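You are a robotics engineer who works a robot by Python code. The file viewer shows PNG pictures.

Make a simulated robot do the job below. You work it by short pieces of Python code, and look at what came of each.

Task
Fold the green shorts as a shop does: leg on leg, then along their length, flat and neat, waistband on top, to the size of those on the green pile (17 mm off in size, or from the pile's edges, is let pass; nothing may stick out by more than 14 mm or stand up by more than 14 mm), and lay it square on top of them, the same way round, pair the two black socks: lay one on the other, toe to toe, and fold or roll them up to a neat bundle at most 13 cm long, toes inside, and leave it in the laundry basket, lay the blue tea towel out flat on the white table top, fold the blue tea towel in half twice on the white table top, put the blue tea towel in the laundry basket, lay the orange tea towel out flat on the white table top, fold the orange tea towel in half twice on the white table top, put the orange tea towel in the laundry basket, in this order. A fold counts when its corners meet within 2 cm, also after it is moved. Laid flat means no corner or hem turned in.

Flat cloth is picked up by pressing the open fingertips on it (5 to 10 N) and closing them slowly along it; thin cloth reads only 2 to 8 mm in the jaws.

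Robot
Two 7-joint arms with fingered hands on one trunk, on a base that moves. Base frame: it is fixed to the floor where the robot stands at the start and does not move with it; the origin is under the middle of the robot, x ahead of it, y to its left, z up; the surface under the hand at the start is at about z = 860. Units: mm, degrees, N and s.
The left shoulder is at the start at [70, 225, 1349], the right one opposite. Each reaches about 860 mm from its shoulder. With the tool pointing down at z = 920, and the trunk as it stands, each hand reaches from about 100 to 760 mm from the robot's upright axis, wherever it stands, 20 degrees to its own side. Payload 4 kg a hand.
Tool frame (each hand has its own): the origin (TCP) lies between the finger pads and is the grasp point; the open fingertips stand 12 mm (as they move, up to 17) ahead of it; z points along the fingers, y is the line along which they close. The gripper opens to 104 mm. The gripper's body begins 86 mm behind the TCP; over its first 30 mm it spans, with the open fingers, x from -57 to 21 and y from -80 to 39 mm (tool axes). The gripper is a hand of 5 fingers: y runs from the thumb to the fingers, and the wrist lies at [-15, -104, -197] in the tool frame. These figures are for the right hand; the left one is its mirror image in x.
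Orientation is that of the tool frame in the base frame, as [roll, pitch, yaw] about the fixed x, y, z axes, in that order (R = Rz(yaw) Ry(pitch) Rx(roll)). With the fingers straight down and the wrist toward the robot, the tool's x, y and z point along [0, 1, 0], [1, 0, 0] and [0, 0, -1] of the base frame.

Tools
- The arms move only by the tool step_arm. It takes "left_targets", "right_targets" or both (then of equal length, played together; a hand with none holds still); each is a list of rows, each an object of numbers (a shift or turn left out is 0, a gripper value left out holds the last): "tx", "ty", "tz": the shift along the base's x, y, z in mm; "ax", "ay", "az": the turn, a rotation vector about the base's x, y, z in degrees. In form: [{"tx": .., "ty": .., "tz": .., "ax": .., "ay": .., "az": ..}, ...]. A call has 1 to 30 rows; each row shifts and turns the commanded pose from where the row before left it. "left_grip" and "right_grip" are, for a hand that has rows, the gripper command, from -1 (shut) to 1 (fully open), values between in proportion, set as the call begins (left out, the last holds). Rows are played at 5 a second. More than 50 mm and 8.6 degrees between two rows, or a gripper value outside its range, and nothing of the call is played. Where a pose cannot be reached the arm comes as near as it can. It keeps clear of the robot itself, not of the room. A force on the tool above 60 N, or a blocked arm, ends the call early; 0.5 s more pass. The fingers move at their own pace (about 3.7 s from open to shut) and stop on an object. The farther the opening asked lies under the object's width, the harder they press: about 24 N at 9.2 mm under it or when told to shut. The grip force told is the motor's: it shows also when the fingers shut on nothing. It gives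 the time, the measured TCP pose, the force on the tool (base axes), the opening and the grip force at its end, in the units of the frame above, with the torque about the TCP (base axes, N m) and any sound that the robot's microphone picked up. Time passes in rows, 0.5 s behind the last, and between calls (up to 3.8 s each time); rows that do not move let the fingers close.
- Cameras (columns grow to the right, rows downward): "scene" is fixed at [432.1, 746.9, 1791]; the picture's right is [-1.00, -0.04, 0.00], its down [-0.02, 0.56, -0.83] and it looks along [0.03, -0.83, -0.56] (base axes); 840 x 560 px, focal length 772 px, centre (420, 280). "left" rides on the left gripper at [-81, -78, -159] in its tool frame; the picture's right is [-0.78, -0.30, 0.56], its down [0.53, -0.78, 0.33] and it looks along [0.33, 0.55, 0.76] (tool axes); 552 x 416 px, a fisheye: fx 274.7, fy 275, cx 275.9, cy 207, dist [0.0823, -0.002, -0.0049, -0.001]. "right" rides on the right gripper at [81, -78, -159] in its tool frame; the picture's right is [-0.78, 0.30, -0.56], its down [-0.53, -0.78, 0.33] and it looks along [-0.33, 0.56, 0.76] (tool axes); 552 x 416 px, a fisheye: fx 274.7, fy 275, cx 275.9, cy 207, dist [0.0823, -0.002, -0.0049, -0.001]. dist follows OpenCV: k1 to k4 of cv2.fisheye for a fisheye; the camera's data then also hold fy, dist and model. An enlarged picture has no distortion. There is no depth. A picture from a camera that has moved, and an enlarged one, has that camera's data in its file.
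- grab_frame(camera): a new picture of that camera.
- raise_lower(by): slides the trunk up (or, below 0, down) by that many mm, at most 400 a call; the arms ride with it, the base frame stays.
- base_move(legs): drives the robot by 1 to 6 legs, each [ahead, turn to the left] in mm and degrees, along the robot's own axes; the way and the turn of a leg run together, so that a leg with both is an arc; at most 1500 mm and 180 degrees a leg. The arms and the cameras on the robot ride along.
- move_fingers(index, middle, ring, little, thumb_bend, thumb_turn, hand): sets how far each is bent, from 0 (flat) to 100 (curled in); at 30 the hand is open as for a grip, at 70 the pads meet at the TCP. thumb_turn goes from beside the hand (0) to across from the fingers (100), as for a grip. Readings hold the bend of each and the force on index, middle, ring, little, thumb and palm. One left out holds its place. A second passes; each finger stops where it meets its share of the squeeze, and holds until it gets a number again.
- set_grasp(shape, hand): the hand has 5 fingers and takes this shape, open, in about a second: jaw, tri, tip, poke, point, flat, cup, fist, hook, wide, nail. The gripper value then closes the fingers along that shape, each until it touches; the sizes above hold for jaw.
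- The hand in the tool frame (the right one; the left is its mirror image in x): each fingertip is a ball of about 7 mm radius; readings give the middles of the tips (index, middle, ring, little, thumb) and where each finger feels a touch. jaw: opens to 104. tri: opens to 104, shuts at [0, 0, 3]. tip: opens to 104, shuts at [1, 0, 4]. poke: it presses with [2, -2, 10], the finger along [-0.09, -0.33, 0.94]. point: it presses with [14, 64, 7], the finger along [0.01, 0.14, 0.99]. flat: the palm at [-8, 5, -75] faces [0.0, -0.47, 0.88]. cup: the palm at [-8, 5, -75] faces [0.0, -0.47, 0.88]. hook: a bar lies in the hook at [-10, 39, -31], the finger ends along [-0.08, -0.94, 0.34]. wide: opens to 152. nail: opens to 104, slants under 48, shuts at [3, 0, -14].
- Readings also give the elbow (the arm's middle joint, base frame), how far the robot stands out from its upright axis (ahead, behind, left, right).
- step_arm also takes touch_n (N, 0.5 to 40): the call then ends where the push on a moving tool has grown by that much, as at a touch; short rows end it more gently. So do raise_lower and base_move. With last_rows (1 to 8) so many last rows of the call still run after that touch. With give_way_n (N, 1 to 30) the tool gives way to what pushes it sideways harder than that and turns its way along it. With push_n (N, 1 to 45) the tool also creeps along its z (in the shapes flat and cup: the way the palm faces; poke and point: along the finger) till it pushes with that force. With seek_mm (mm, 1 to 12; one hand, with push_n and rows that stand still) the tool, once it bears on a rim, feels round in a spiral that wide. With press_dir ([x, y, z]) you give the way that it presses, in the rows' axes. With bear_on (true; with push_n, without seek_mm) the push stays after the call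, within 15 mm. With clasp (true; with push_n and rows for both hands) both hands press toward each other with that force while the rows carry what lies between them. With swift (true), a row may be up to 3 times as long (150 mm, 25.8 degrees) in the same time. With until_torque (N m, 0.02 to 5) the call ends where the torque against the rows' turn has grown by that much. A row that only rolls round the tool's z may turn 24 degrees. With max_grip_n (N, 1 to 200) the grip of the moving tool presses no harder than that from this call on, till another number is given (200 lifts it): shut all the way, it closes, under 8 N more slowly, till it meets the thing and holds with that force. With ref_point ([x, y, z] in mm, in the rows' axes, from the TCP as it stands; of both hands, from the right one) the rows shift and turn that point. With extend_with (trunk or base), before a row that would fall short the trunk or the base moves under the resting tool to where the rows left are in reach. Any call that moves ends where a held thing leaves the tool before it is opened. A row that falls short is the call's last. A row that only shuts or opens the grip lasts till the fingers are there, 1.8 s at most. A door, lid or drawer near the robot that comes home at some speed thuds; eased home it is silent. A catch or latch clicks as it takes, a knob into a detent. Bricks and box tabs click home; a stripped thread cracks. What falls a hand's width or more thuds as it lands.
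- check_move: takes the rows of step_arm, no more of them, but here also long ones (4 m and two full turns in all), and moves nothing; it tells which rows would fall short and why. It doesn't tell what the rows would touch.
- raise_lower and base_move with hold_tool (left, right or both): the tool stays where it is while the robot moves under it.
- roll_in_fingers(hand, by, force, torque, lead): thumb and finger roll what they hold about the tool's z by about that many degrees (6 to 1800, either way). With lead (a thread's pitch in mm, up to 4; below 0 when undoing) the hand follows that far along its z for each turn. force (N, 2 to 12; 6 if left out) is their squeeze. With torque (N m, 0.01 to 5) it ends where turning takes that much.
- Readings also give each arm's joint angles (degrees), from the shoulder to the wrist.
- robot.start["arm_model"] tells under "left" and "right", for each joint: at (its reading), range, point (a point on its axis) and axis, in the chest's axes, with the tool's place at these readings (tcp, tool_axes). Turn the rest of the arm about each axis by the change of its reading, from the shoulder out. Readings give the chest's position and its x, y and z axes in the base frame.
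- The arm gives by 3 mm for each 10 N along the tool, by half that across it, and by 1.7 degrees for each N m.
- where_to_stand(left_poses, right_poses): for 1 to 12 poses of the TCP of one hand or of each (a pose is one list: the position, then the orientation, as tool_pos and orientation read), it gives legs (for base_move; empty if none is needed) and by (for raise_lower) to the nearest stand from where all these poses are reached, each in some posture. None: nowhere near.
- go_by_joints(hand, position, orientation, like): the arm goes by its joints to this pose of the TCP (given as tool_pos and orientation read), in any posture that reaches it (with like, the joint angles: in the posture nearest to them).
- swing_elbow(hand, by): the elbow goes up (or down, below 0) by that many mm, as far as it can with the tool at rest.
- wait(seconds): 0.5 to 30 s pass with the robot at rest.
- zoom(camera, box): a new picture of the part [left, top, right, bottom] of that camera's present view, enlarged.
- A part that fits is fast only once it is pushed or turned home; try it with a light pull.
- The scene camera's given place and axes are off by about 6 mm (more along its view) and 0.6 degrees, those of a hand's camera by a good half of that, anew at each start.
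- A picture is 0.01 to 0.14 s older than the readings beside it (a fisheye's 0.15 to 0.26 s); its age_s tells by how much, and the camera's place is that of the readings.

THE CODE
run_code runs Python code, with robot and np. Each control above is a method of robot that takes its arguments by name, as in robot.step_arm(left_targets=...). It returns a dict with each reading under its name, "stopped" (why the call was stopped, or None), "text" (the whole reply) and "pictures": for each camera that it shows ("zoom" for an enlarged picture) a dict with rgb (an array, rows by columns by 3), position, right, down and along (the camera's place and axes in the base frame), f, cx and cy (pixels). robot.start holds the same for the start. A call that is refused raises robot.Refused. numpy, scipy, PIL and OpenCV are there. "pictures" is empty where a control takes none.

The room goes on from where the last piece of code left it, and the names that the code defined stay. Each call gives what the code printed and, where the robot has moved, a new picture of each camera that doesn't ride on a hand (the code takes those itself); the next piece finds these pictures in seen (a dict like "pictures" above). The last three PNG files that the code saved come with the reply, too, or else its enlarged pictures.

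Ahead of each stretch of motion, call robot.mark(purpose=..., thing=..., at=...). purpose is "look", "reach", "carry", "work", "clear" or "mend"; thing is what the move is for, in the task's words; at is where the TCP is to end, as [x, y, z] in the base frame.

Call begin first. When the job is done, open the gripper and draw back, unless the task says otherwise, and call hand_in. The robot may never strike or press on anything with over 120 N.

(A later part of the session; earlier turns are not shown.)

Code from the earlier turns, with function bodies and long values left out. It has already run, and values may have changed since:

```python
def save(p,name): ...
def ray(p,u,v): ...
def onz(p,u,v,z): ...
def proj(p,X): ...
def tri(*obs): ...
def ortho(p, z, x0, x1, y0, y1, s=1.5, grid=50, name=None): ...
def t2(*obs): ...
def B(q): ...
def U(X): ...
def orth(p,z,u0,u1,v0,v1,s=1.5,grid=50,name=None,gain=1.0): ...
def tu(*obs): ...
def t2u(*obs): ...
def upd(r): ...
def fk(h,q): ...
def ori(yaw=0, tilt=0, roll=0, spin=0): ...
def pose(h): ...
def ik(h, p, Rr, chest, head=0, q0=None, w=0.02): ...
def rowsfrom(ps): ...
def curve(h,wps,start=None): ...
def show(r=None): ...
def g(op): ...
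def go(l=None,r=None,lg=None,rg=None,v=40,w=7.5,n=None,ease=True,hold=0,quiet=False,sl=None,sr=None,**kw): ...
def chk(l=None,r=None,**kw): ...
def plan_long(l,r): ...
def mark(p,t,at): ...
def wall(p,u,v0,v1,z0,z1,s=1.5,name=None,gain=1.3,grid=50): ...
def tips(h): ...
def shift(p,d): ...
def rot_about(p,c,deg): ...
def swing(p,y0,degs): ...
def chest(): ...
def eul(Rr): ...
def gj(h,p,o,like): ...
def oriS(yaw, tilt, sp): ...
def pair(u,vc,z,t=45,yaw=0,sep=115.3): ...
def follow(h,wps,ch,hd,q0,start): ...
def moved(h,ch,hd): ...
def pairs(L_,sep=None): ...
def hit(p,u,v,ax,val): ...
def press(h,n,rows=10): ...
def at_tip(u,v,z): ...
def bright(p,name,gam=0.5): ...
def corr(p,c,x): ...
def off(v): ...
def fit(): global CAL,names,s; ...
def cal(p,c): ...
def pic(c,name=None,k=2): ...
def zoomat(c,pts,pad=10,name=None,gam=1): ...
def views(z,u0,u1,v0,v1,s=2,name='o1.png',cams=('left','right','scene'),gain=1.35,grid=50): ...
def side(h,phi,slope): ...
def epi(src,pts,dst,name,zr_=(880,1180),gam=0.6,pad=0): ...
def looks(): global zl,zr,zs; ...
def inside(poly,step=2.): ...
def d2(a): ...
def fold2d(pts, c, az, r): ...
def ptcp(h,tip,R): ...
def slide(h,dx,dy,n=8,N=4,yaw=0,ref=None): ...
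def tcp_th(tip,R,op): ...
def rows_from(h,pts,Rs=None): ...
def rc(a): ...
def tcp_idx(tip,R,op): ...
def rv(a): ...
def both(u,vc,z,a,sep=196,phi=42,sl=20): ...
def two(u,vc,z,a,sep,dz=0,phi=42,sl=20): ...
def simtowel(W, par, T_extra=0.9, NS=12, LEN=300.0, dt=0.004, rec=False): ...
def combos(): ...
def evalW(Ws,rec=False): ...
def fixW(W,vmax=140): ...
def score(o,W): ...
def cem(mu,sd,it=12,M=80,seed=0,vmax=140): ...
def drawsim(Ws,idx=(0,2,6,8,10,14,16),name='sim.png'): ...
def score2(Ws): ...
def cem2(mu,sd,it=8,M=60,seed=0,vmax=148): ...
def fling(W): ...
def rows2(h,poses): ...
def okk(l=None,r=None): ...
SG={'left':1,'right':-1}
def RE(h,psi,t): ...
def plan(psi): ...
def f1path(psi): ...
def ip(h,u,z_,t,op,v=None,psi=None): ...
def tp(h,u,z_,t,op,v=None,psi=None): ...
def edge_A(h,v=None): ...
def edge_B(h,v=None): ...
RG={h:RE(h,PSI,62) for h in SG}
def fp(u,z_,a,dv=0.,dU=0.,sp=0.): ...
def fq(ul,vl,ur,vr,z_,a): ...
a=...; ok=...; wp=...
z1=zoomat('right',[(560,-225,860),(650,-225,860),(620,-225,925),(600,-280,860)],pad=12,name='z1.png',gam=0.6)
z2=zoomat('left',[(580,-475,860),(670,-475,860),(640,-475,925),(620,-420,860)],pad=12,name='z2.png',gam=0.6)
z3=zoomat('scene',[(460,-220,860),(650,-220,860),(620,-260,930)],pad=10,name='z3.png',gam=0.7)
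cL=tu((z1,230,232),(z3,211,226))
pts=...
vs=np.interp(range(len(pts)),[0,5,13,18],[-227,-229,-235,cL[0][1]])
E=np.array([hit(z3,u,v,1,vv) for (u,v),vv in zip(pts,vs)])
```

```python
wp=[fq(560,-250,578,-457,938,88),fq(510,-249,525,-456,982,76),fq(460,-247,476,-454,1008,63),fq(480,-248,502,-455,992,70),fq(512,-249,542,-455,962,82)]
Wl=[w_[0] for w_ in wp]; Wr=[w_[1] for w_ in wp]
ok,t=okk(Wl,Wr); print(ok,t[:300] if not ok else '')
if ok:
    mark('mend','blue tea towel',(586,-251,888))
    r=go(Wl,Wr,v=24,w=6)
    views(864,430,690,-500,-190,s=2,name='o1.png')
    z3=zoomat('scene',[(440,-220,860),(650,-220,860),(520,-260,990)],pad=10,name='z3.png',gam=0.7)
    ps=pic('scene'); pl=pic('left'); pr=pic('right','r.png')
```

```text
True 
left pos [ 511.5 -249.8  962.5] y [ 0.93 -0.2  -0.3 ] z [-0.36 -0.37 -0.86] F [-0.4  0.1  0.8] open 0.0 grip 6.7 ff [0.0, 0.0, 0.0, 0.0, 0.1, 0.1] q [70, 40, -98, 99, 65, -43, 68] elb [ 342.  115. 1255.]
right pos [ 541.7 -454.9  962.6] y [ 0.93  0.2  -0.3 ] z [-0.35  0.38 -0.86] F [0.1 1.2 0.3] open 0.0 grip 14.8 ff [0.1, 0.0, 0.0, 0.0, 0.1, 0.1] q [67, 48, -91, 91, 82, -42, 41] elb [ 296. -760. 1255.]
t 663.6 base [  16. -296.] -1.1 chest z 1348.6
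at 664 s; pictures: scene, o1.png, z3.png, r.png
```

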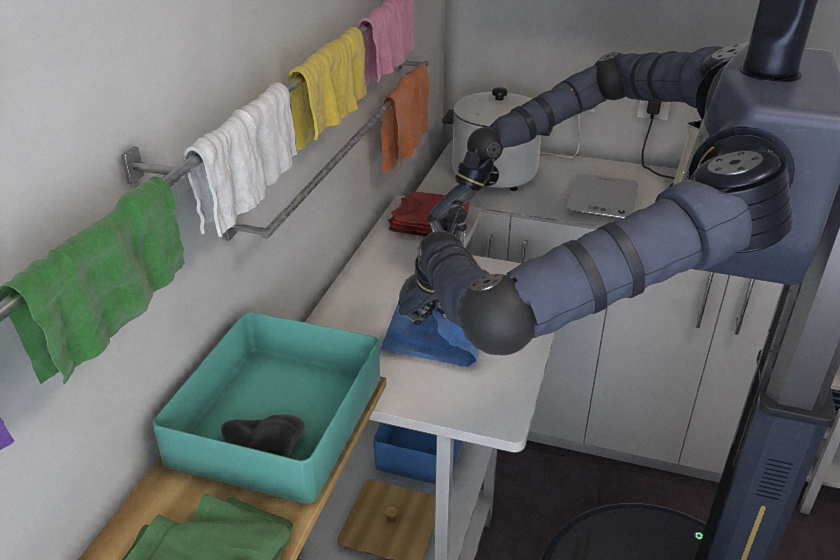

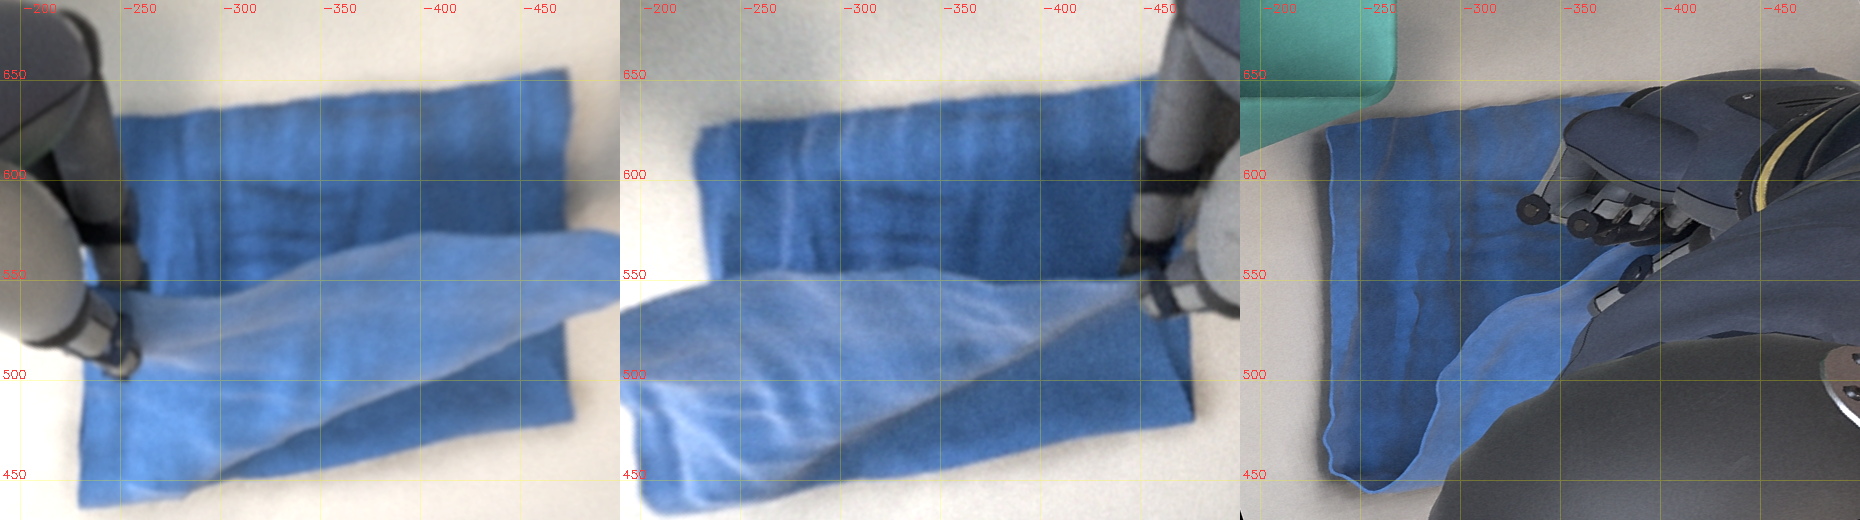

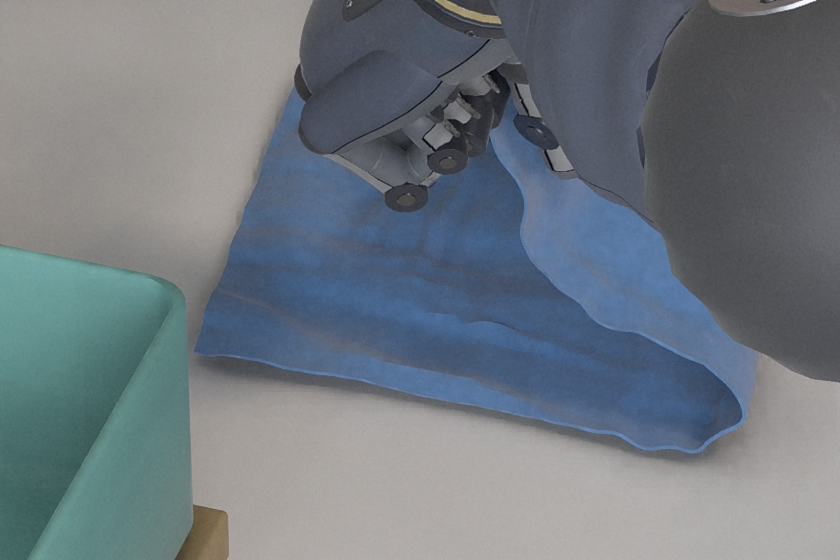

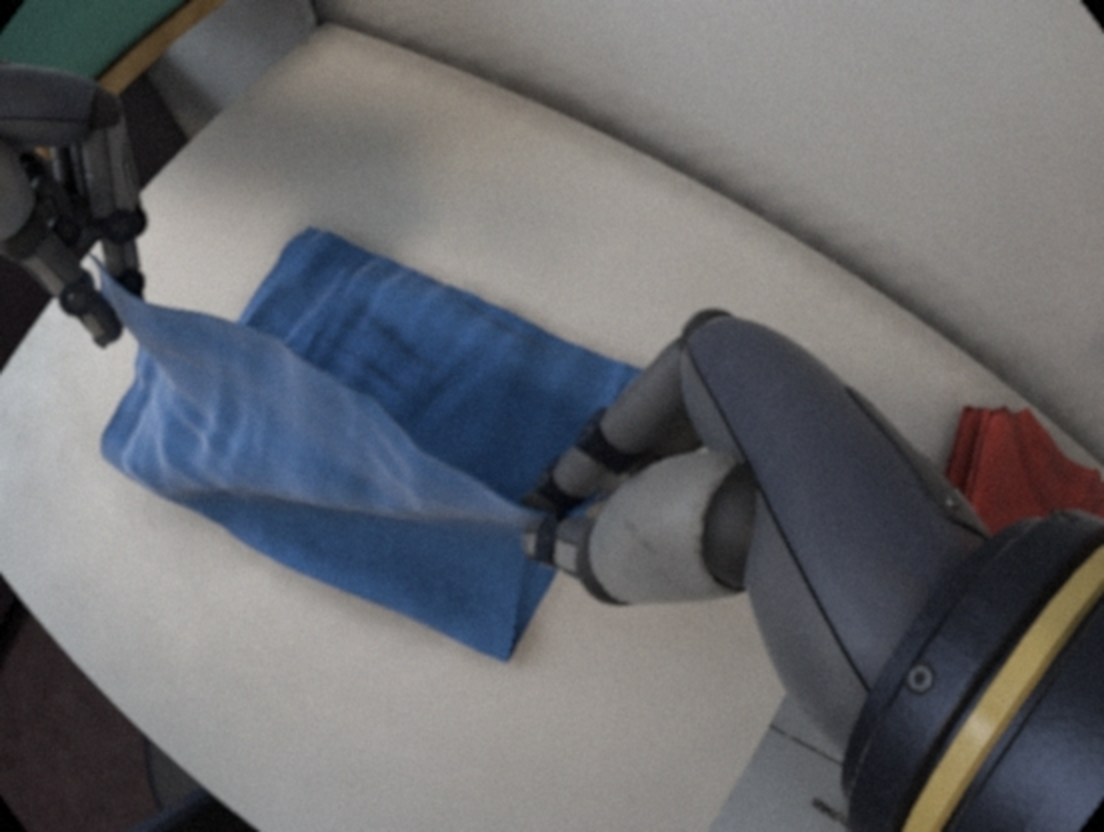

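```python
wp=[fq(549,-250,580,-456,932,90),fq(582,-251,614,-457,896,97)]
Wl=[w_[0] for w_ in wp]; Wr=[w_[1] for w_ in wp]
r=go(Wl,Wr,v=18,w=5)
views(866,430,690,-500,-190,s=2,name='o1.png')
z3=zoomat('scene',[(450,-220,860),(650,-220,860),(600,-260,930)],pad=10,name='z3.png',gam=0.7)
z2=zoomat('left',[(470,-475,860),(670,-475,860),(640,-475,925),(620,-420,860)],pad=12,name='z2.png',gam=0.6)
```

```text
left pos [ 582.6 -250.2  895.3] y [ 0.82 -0.2  -0.53] z [-0.56 -0.38 -0.74] F [-0.   0.4  0.6] open 0.0 grip 6.5 ff [0.0, 0.1, 0.0, 0.1, 0.0, 0.0] q [64, 22, -91, 57, 97, -52, 31] elb [ 372.   23. 1210.]
right pos [ 614.3 -456.2  895.7] y [ 0.82  0.19 -0.53] z [-0.56  0.37 -0.74] F [0.6 0.9 0.1] open 0.0 grip 14.8 ff [0.1, 0.0, 0.0, 0.1, 0.0, 0.0] q [63, 22, -85, 40, 103, -60, 11] elb [ 361. -636. 1210.]
t 665.8 base [  16. -296.] -1.1 chest z 1348.6
at 666 s; pictures: scene, o1.png, z3.png, z2.png
```

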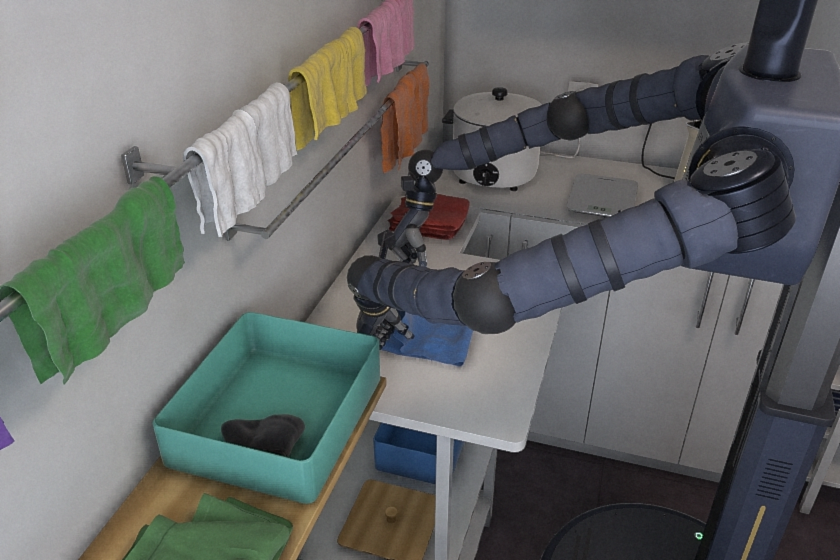

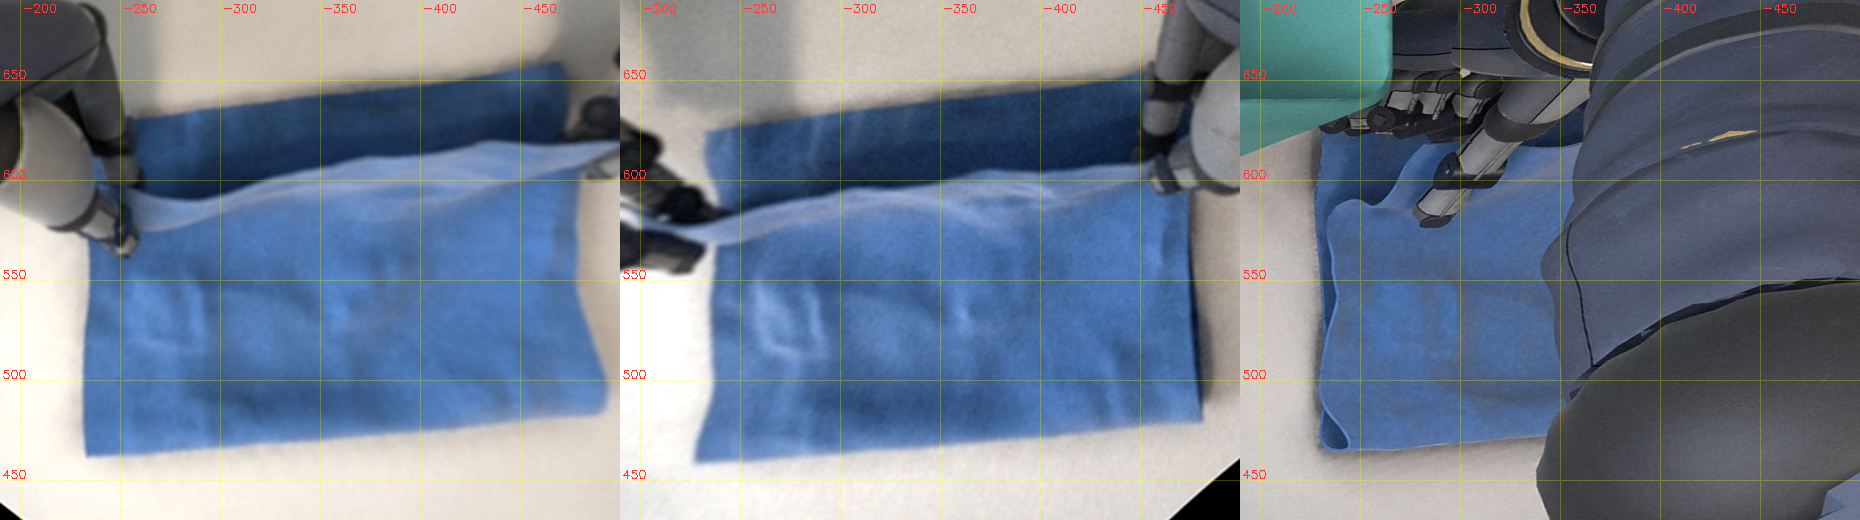

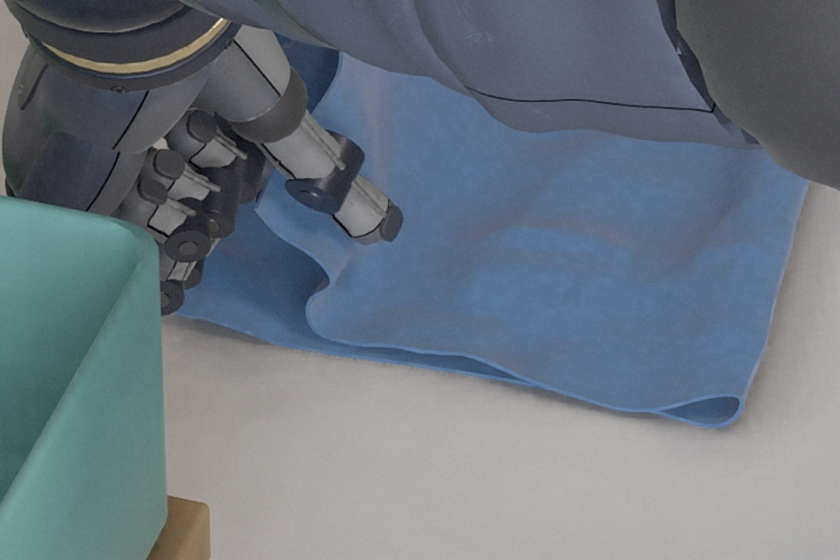

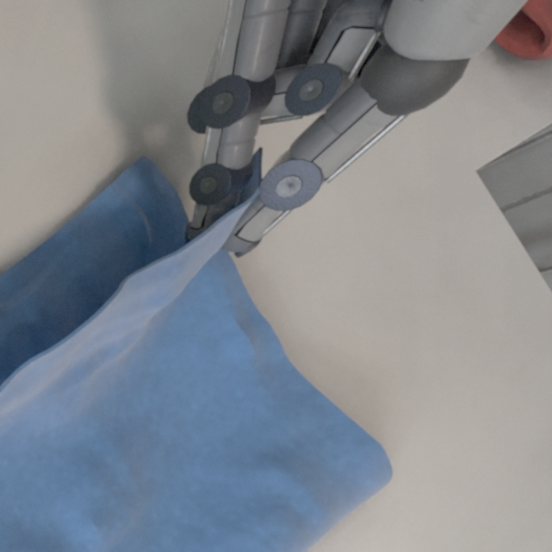

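```python
wp=[fq(599,-252,632,-455,881,98)]
ok,t=okk([wp[0][0]],[wp[0][1]]); print(ok)
mark('work','blue tea towel',(599,-252,881))
r=go([wp[0][0]],[wp[0][1]],n=3,ease=False)
views(866,430,690,-500,-190,s=2,name='o1.png')
z3=zoomat('scene',[(450,-220,860),(650,-220,860),(600,-260,930)],pad=10,name='z3.png',gam=0.7)
z2=zoomat('left',[(560,-475,860),(680,-475,860),(640,-475,925),(620,-420,860)],pad=12,name='z2.png',gam=0.6)
```

```text
True
left pos [ 599.3 -251.8  882. ] y [ 0.82 -0.19 -0.54] z [-0.57 -0.37 -0.73] F [-0.8 -0.7  0.4] open 0.0 grip 6.5 ff [0.0, 0.0, 0.0, 0.1, 0.0, 0.0] q [63, 16, -89, 46, 99, -54, 25] elb [ 376.   -7. 1201.]
right pos [ 631.7 -455.4  880.7] y [ 0.81  0.2  -0.54] z [-0.58  0.37 -0.73] F [ 0.8  2.8 -0.5] open 0.0 grip 14.7 ff [0.1, 0.0, 0.0, 0.0, 0.0, 0.0] q [64, 6, -80, 8, 107, -66, -7] elb [ 379. -548. 1207.]
t 667.8 base [  16. -296.] -1.1 chest z 1348.6
at 668 s; pictures: scene, o1.png, z3.png, z2.png
```

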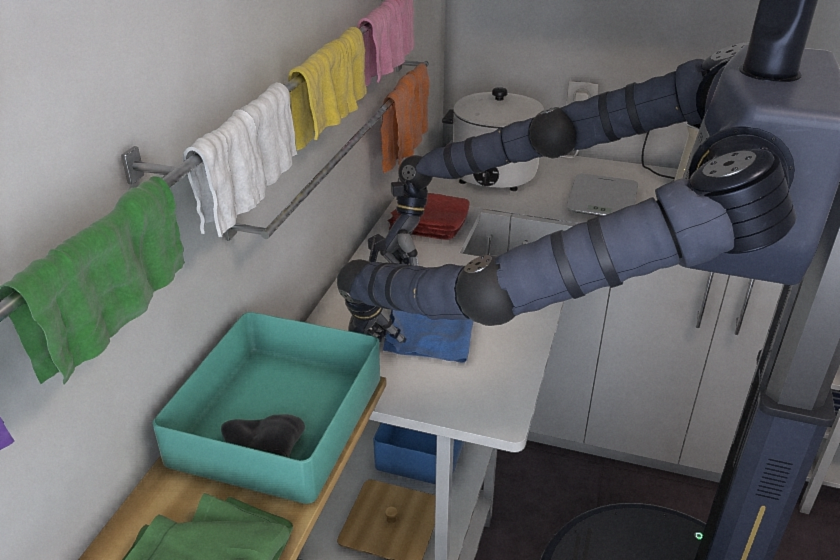

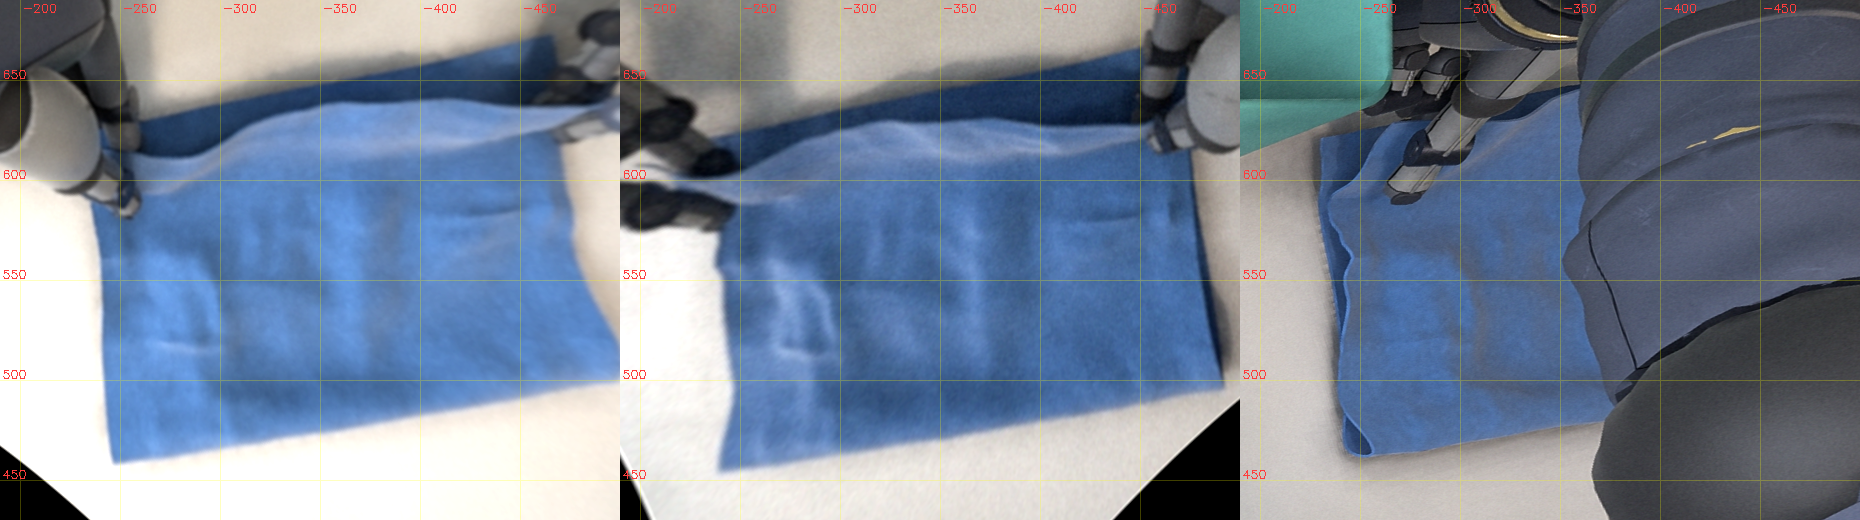

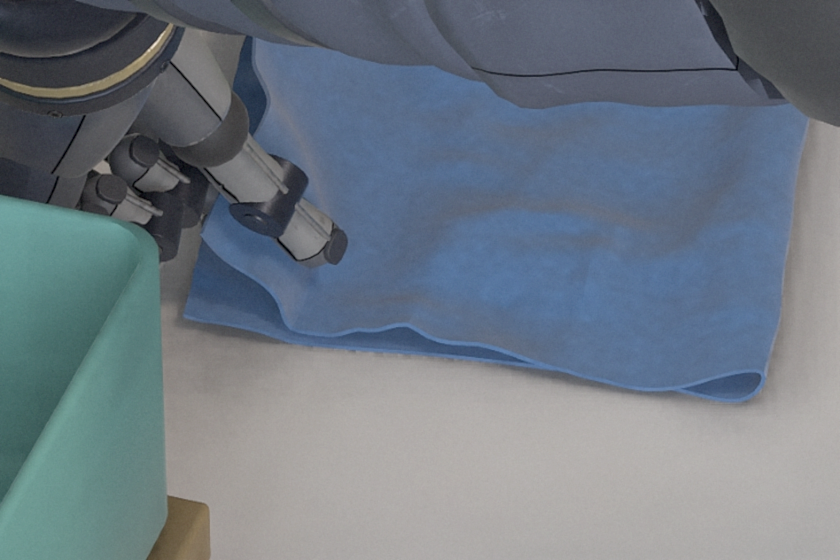

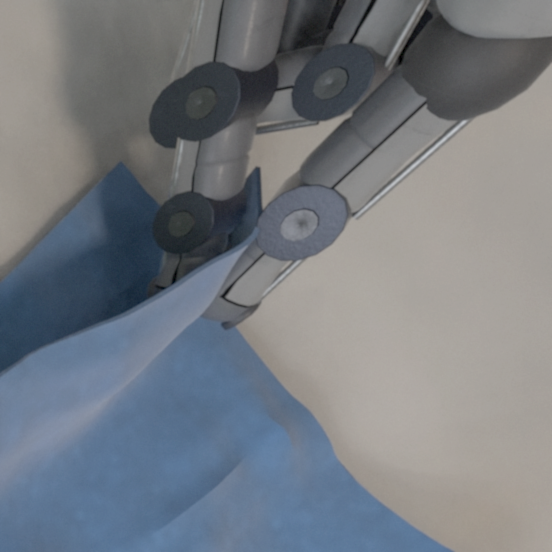

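```python
z1=zoomat('right',[(490,-495,860),(680,-470,860),(650,-470,905),(600,-420,860)],pad=14,name='z1.png',gam=0.55)
z2=zoomat('left',[(490,-495,860),(680,-470,860),(650,-470,905),(600,-420,860)],pad=10,name='z2.png',gam=0.6)
z4=zoomat('right',[(560,-225,860),(650,-225,860),(620,-225,915),(600,-280,860)],pad=12,name='z4.png',gam=0.6)
```

```text
at 668 s; pictures: z1.png, z2.png, z4.png
```

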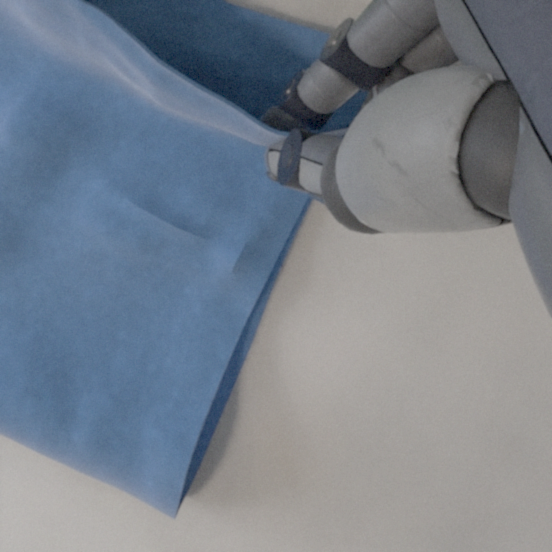

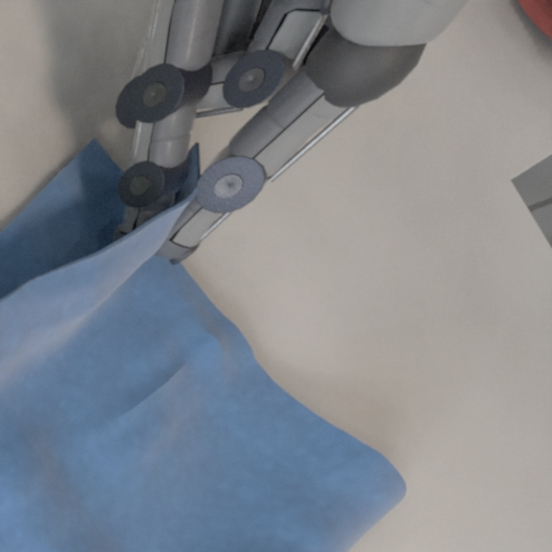

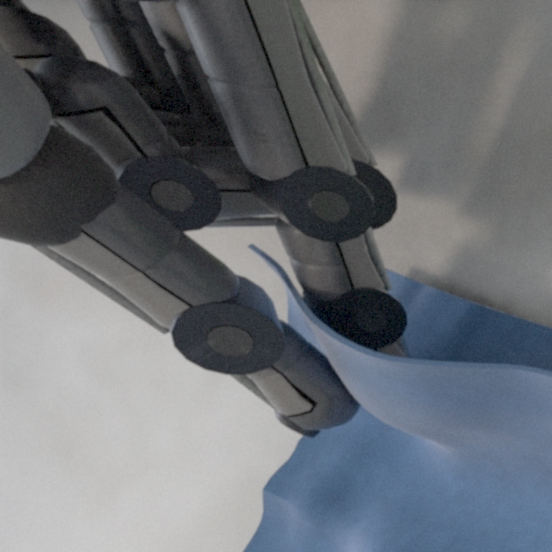

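```python
def dense(P_,n=200):
    P_=np.array(P_,float); s=np.r_[0,np.cumsum(np.linalg.norm(np.diff(P_,axis=0),axis=1))]; t=np.linspace(0,s[-1],n)
    return np.c_[np.interp(t,s,P_[:,0]),np.interp(t,s,P_[:,1])]
def curve3(pa,A_,pb,B_):
    D=dense(B_,80); out=[]
    for a in A_:
        best=min((tu((pa,*a),(pb,*b)) for b in D),key=lambda x:x[1][0]); out.append(best[0])
    return np.array(out)
E=curve3(z2,[(406,490),(395,466),(370,447),(330,424),(290,394),(258,362),(243,336),(215,305),(185,266)],z1,[(176,517),(186,476),(203,428),(225,370),(250,315),(275,265),(297,222),(311,198)])
print(np.round(E,0)); print(np.cumsum(np.linalg.norm(np.diff(E,axis=0),axis=1)).round())
print('far R',hit(z2,95,139,2,861),'flap corner',[hit(z2,198,144,1,v).tolist() for v in (-464,-470,-476)])
print('flap L',tu((z4,251,245),(z3,201,235)),'far L',hit(z3,184,318,2,861))
pts=[(764,381),(750,372),(720,377),(680,389),(640,389),(580,377),(540,363),(490,346),(445,341),(408,326),(375,330),(330,336),(295,332),(283,318),(270,293),(240,271),(213,253),(201,235)]
vs=np.interp(range(len(pts)),[0,4,14,17],[-244,-240,-236,-232])
E=np.array([hit(z3,u,v,1,vv) for (u,v),vv in zip(pts,vs)]); print(E[:,[0,2]].tolist()); print(np.round(np.cumsum(np.linalg.norm(np.diff(E,axis=0),axis=1))))
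```

```text
[[ 506. -491.  875.]
 [ 517. -488.  878.]
 [ 527. -485.  876.]
 [ 539. -483.  871.]
 [ 554. -480.  866.]
 [ 570. -479.  864.]
 [ 582. -478.  865.]
 [ 596. -477.  863.]
 [ 614. -476.  862.]]
[ 13.  23.  36.  52.  68.  80.  95. 113.]
far R [ 673. -472.  861.] flap corner [[648.0, -464.0, 897.0], [649.0, -470.0, 892.0], [649.0, -476.0, 887.0]]
flap L (array([ 615.7, -233.9,  893.2]), [0.4, 0.4]) far L [ 622. -236.  861.]
[[460.0, 874.0], [463.0, 877.0], [471.0, 874.0], [482.0, 867.0], [493.0, 865.0], [510.0, 866.0], [521.0, 868.0], [535.0, 871.0], [548.0, 870.0], [558.0, 873.0], [567.0, 869.0], [580.0, 864.0], [590.0, 863.0], [594.0, 868.0], [597.0, 876.0], [605.0, 883.0], [613.0, 888.0], [615.0, 895.0]]
[  4.  13.  26.  37.  54.  66.  80.  93. 103. 113. 127. 137. 144. 152. 163. 173. 180.]
at 668 s; pictures: none, as the robot has not moved
```

```python
def relpath(h,steps):
    s=SG[h]; i0=tips(h)[0]; out=[]
    for du,dv,dz,a,op in steps:
        R_=rv(a)@RG[h]; out.append((tcp_idx(i0+[du,s*dv,dz],R_,op),R_))
    return out
steps=[(0,0,0,97,2),(1,0,0,96,7),(3,1,0,94,13),(7,5,0,91,19),(14,13,0,88,24),(21,24,1,85,24),(26,36,5,81,24),(26,46,18,76,24),(20,52,38,70,24)]
Wl=relpath('left',steps); Wr=relpath('right',steps)
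ok,t=okk(Wl,Wr); print(ok,t[:300] if not ok else '')
if ok:
    mark('clear','blue tea towel',Wl[-1][0])
    r=upd(robot.step_arm(left_targets=rows2('left',Wl),right_targets=rows2('right',Wr),left_grip=g(24),right_grip=g(24))); show(r)
    views(866,430,700,-510,-200,s=2,name='o1.png')
    pl=pic('left','l.png'); pr=pic('right','r.png')
```

```text
True 
left pos [ 604.1 -201.   919.4] y [ 0.97 -0.2  -0.1 ] z [-0.17 -0.37 -0.91] F [1.1 0.1 0.4] open 23.8 grip 0.0 ff [0.1, 0.1, 0.1, 0.0, 0.0, 0.0] q [66, 38, -98, 81, 65, -28, 53] elb [ 341.  107. 1238.]
right pos [ 634.7 -508.5  920.4] y [ 0.98  0.2  -0.1 ] z [-0.17  0.37 -0.91] F [0.  1.5 1.6] open 27.8 grip 0.1 ff [0.0, 0.0, 0.0, 0.0, 0.1, 0.0] q [61, 42, -85, 68, 92, -32, 14] elb [ 306. -734. 1224.]
t 670.5 base [  16. -296.] -1.1 chest z 1349.1
at 671 s; pictures: scene, o1.png, l.png, r.png
```

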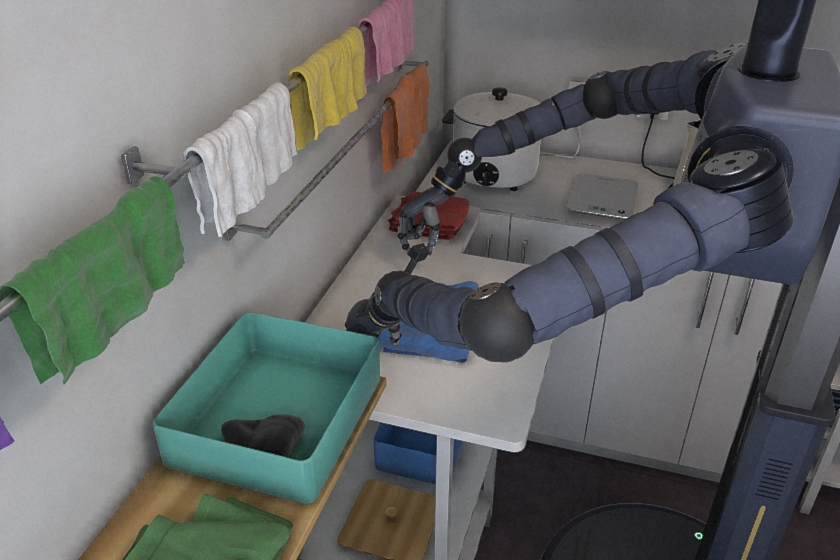

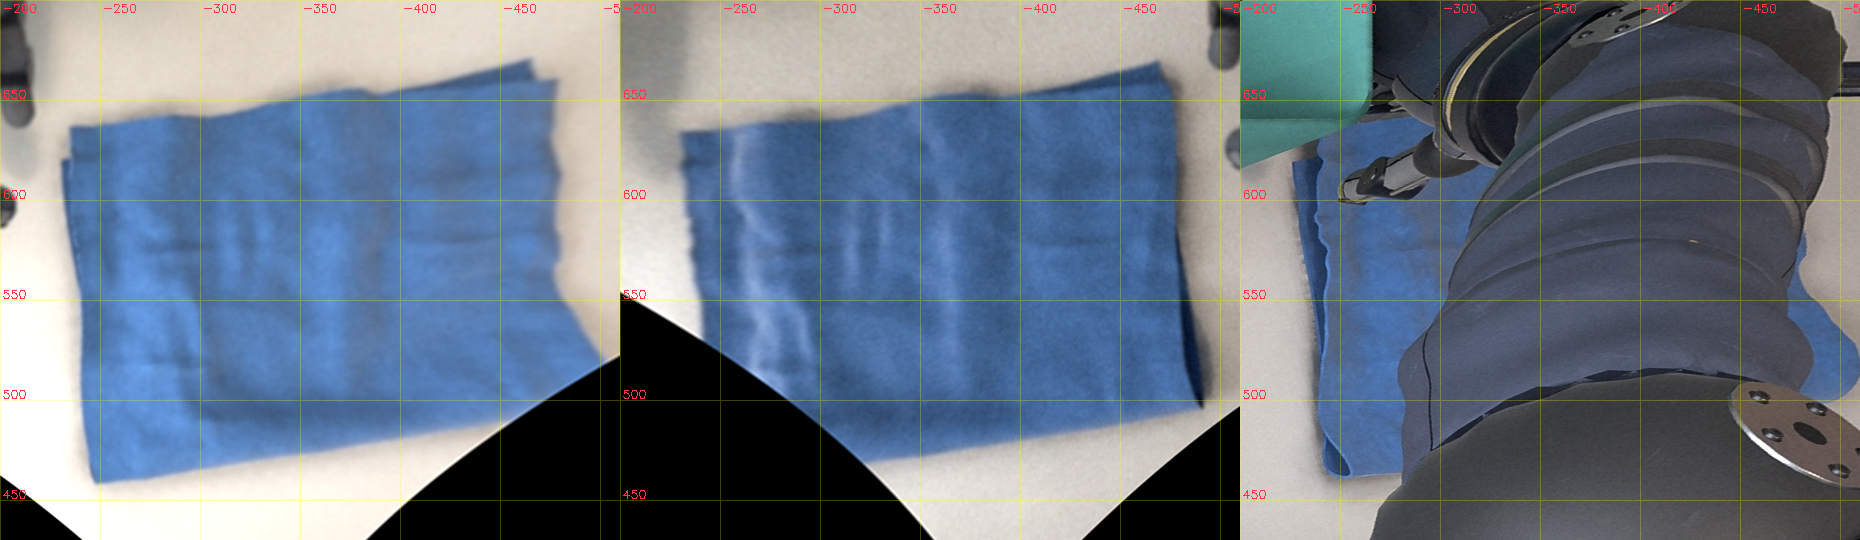

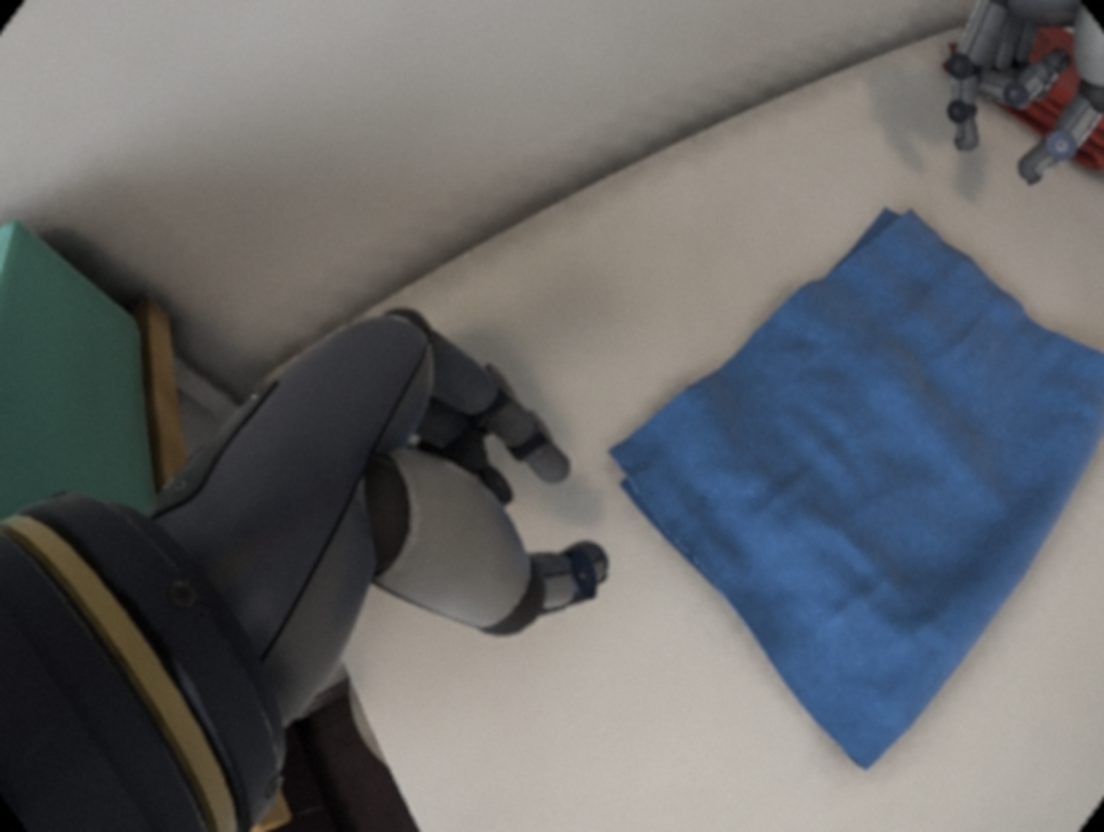

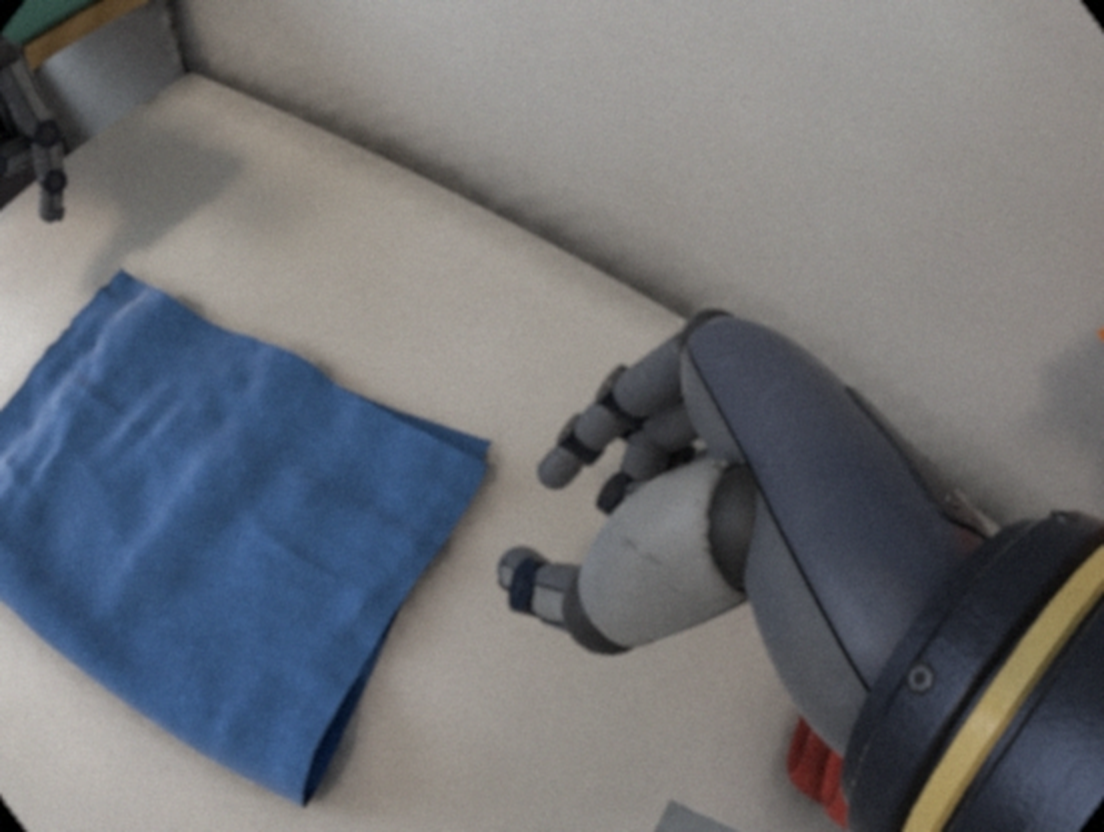

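```python
z1=zoomat('left',[(600,-220,860),(660,-220,860),(660,-270,860),(600,-270,860)],pad=6,name='z1.png',gam=0.7)
z2=zoomat('right',[(630,-450,860),(690,-450,860),(690,-495,860),(630,-495,860)],pad=6,name='z2.png',gam=0.6)
z3=zoomat('left',[(630,-450,860),(690,-450,860),(690,-495,860),(630,-495,860)],pad=10,name='z3.png',gam=0.6)
print('FL',t2u((pl,610,452),(pr,122,270)))
print('BR',t2u((pl,886,208),(pr,491,442)),'FR',t2u((pl,911,210),(pr,487,462)))
print('BL',hit(pl,622/2,484/2,2,862),hit(pl,622/2,484/2,2,865))
```

```text
FL (array([ 633.5, -235.4,  868.4]), [0.4, 0.4])
BR (array([ 670.9, -469.4,  861.9]), [0.2, 0.2]) FR (array([ 657.9, -474.7,  869.2]), [0.6, 0.6])
BL [ 620. -232.  862.] [ 619. -232.  865.]
at 671 s; pictures: z1.png, z2.png, z3.png
```

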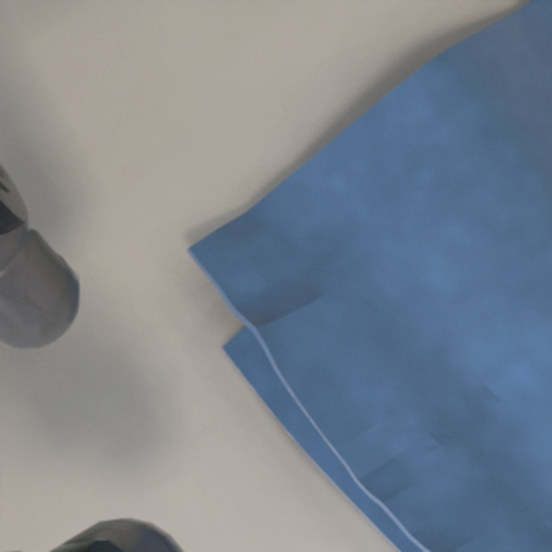

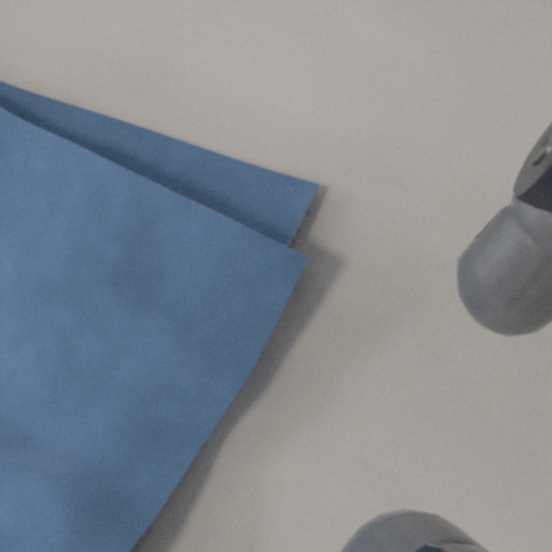

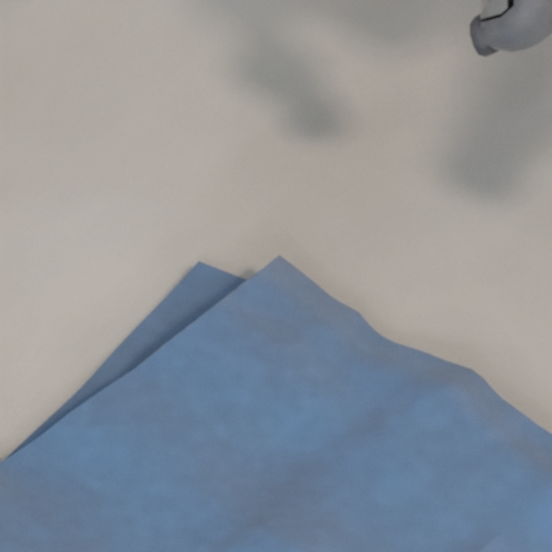

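```python
def ia(h,tip,a,op): 
    R_=rv(a)@RG[h]; return (tcp_idx(np.array(tip,float),R_,op),R_)
for a in (86,83,80):
    Wl=[ia('left',(631,-232,900),a-6,36),ia('left',(630,-245,879),a,36)]; Wr=[ia('right',(666,-478,900),a-6,36),ia('right',(665,-461,879),a,36)]
    ok,t=okk(Wl+[ia('left',(630,-230,864),a,36)],Wr+[ia('right',(665,-478,864),a,36)]); print(a,ok)
    if ok: break
if ok:
    AP=a; mark('mend','blue tea towel',Wl[-1][0])
    r=go(Wl,Wr,lg=g(36),rg=g(36),v=16)
    print(tips('left')[[0,4]],tips('right')[[0,4]])
    z1=zoomat('left',[(600,-220,860),(660,-220,860),(660,-270,860),(600,-270,885)],pad=6,name='z1.png',gam=0.7)
    z2=zoomat('right',[(630,-440,860),(690,-440,860),(690,-490,860),(630,-490,885)],pad=6,name='z2.png',gam=0.6)
```

```text
86 True
left pos [ 608.5 -238.8  891.4] y [ 0.91 -0.2  -0.37] z [-0.42 -0.37 -0.83] F [-0.5  0.2  0.4] open 32.2 grip 0.1 ff [0.1, 0.0, 0.1, 0.0, 0.1, 0.0] q [65, 24, -94, 60, 92, -41, 32] elb [ 370.   37. 1217.]
right pos [ 644.9 -467.3  891.4] y [ 0.91  0.2  -0.36] z [-0.41  0.37 -0.83] F [1.  2.4 0.6] open 38.6 grip 0.1 ff [0.1, 0.0, 0.0, 0.1, 0.0, 0.0] q [62, 24, -83, 42, 101, -50, 6] elb [ 354. -648. 1207.]
t 672.0 base [  16. -296.] -1.1 chest z 1349.1
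[[ 629.6 -245.6  879. ]
 [ 582.8 -234.4  898. ]] [[ 665.3 -460.8  879.2]
 [ 620.6 -472.5  898.7]]
at 672 s; pictures: scene, z1.png, z2.png
```

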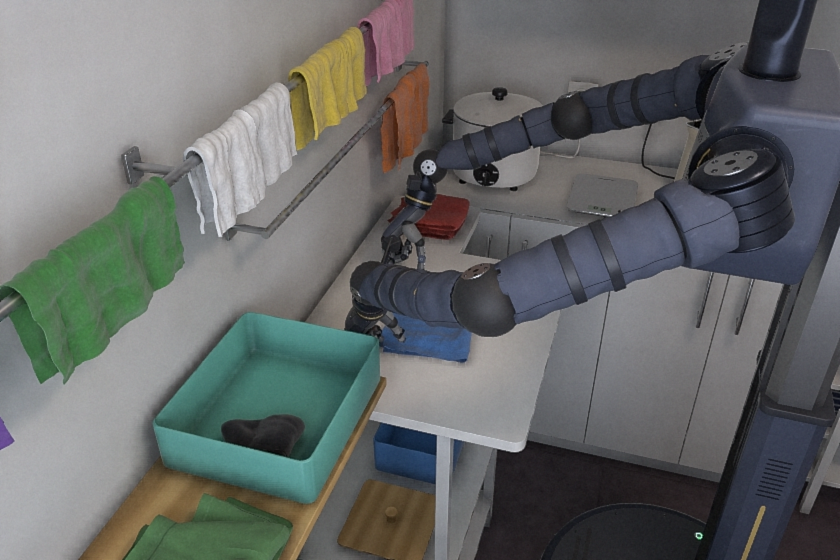

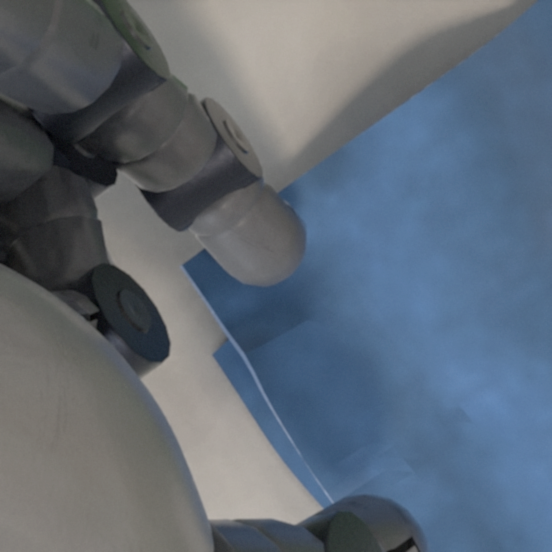

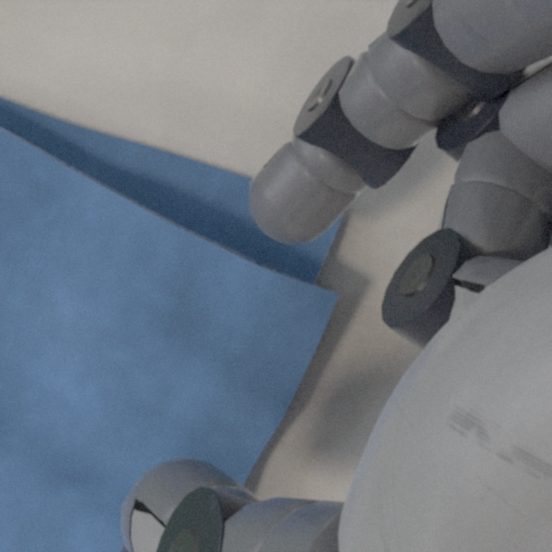

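```python
def dr(du=0,dv=0,dz=0):
    b=B([du,dv,dz]); return dict(tx=float(b[0]),ty=float(b[1]),tz=float(b[2]))
dn=[dr(dz=-7),dr(dz=-5),dr(dz=-2.8),dr()]
r=upd(robot.step_arm(left_targets=dn+[dr(-0.4,3)]*3,right_targets=dn+[dr(0.4,-3)]*3)); show(r)
print(tips('left')[[0,4]],tips('right')[[0,4]])
views(864,430,700,-510,-200,s=2,name='o1.png')
z1=zoomat('left',[(600,-205,860),(660,-205,860),(660,-270,860),(600,-270,885)],pad=6,name='z1.png',gam=0.7)
z2=zoomat('right',[(630,-440,860),(690,-440,860),(690,-500,860),(630,-500,885)],pad=6,name='z2.png',gam=0.6)
```

```text
left pos [ 607.6 -231.4  880. ] y [ 0.91 -0.2  -0.36] z [-0.41 -0.38 -0.83] F [ 1.5 -2.4  5.1] open 35.7 grip 0.1 ff [1.2, 0.0, 0.0, 0.0, 0.0, 0.1] q [63, 25, -93, 59, 93, -40, 29] elb [ 365.   38. 1209.]
right pos [ 645.5 -474.7  879.5] y [ 0.91  0.2  -0.36] z [-0.41  0.38 -0.83] F [0.  3.2 5.7] open 36.5 grip 0.1 ff [2.4, 0.0, 0.1, 0.0, 0.0, 0.1] q [61, 22, -81, 38, 102, -50, 2] elb [ 354. -639. 1199.]
t 673.8 base [  16. -296.] -1.1 chest z 1349.1
[[ 628.9 -238.3  867.8]
 [ 581.8 -227.1  886.4]] [[ 665.  -468.4  867.8]
 [ 621.4 -478.8  886.2]]
at 674 s; pictures: scene, o1.png, z1.png, z2.png
```

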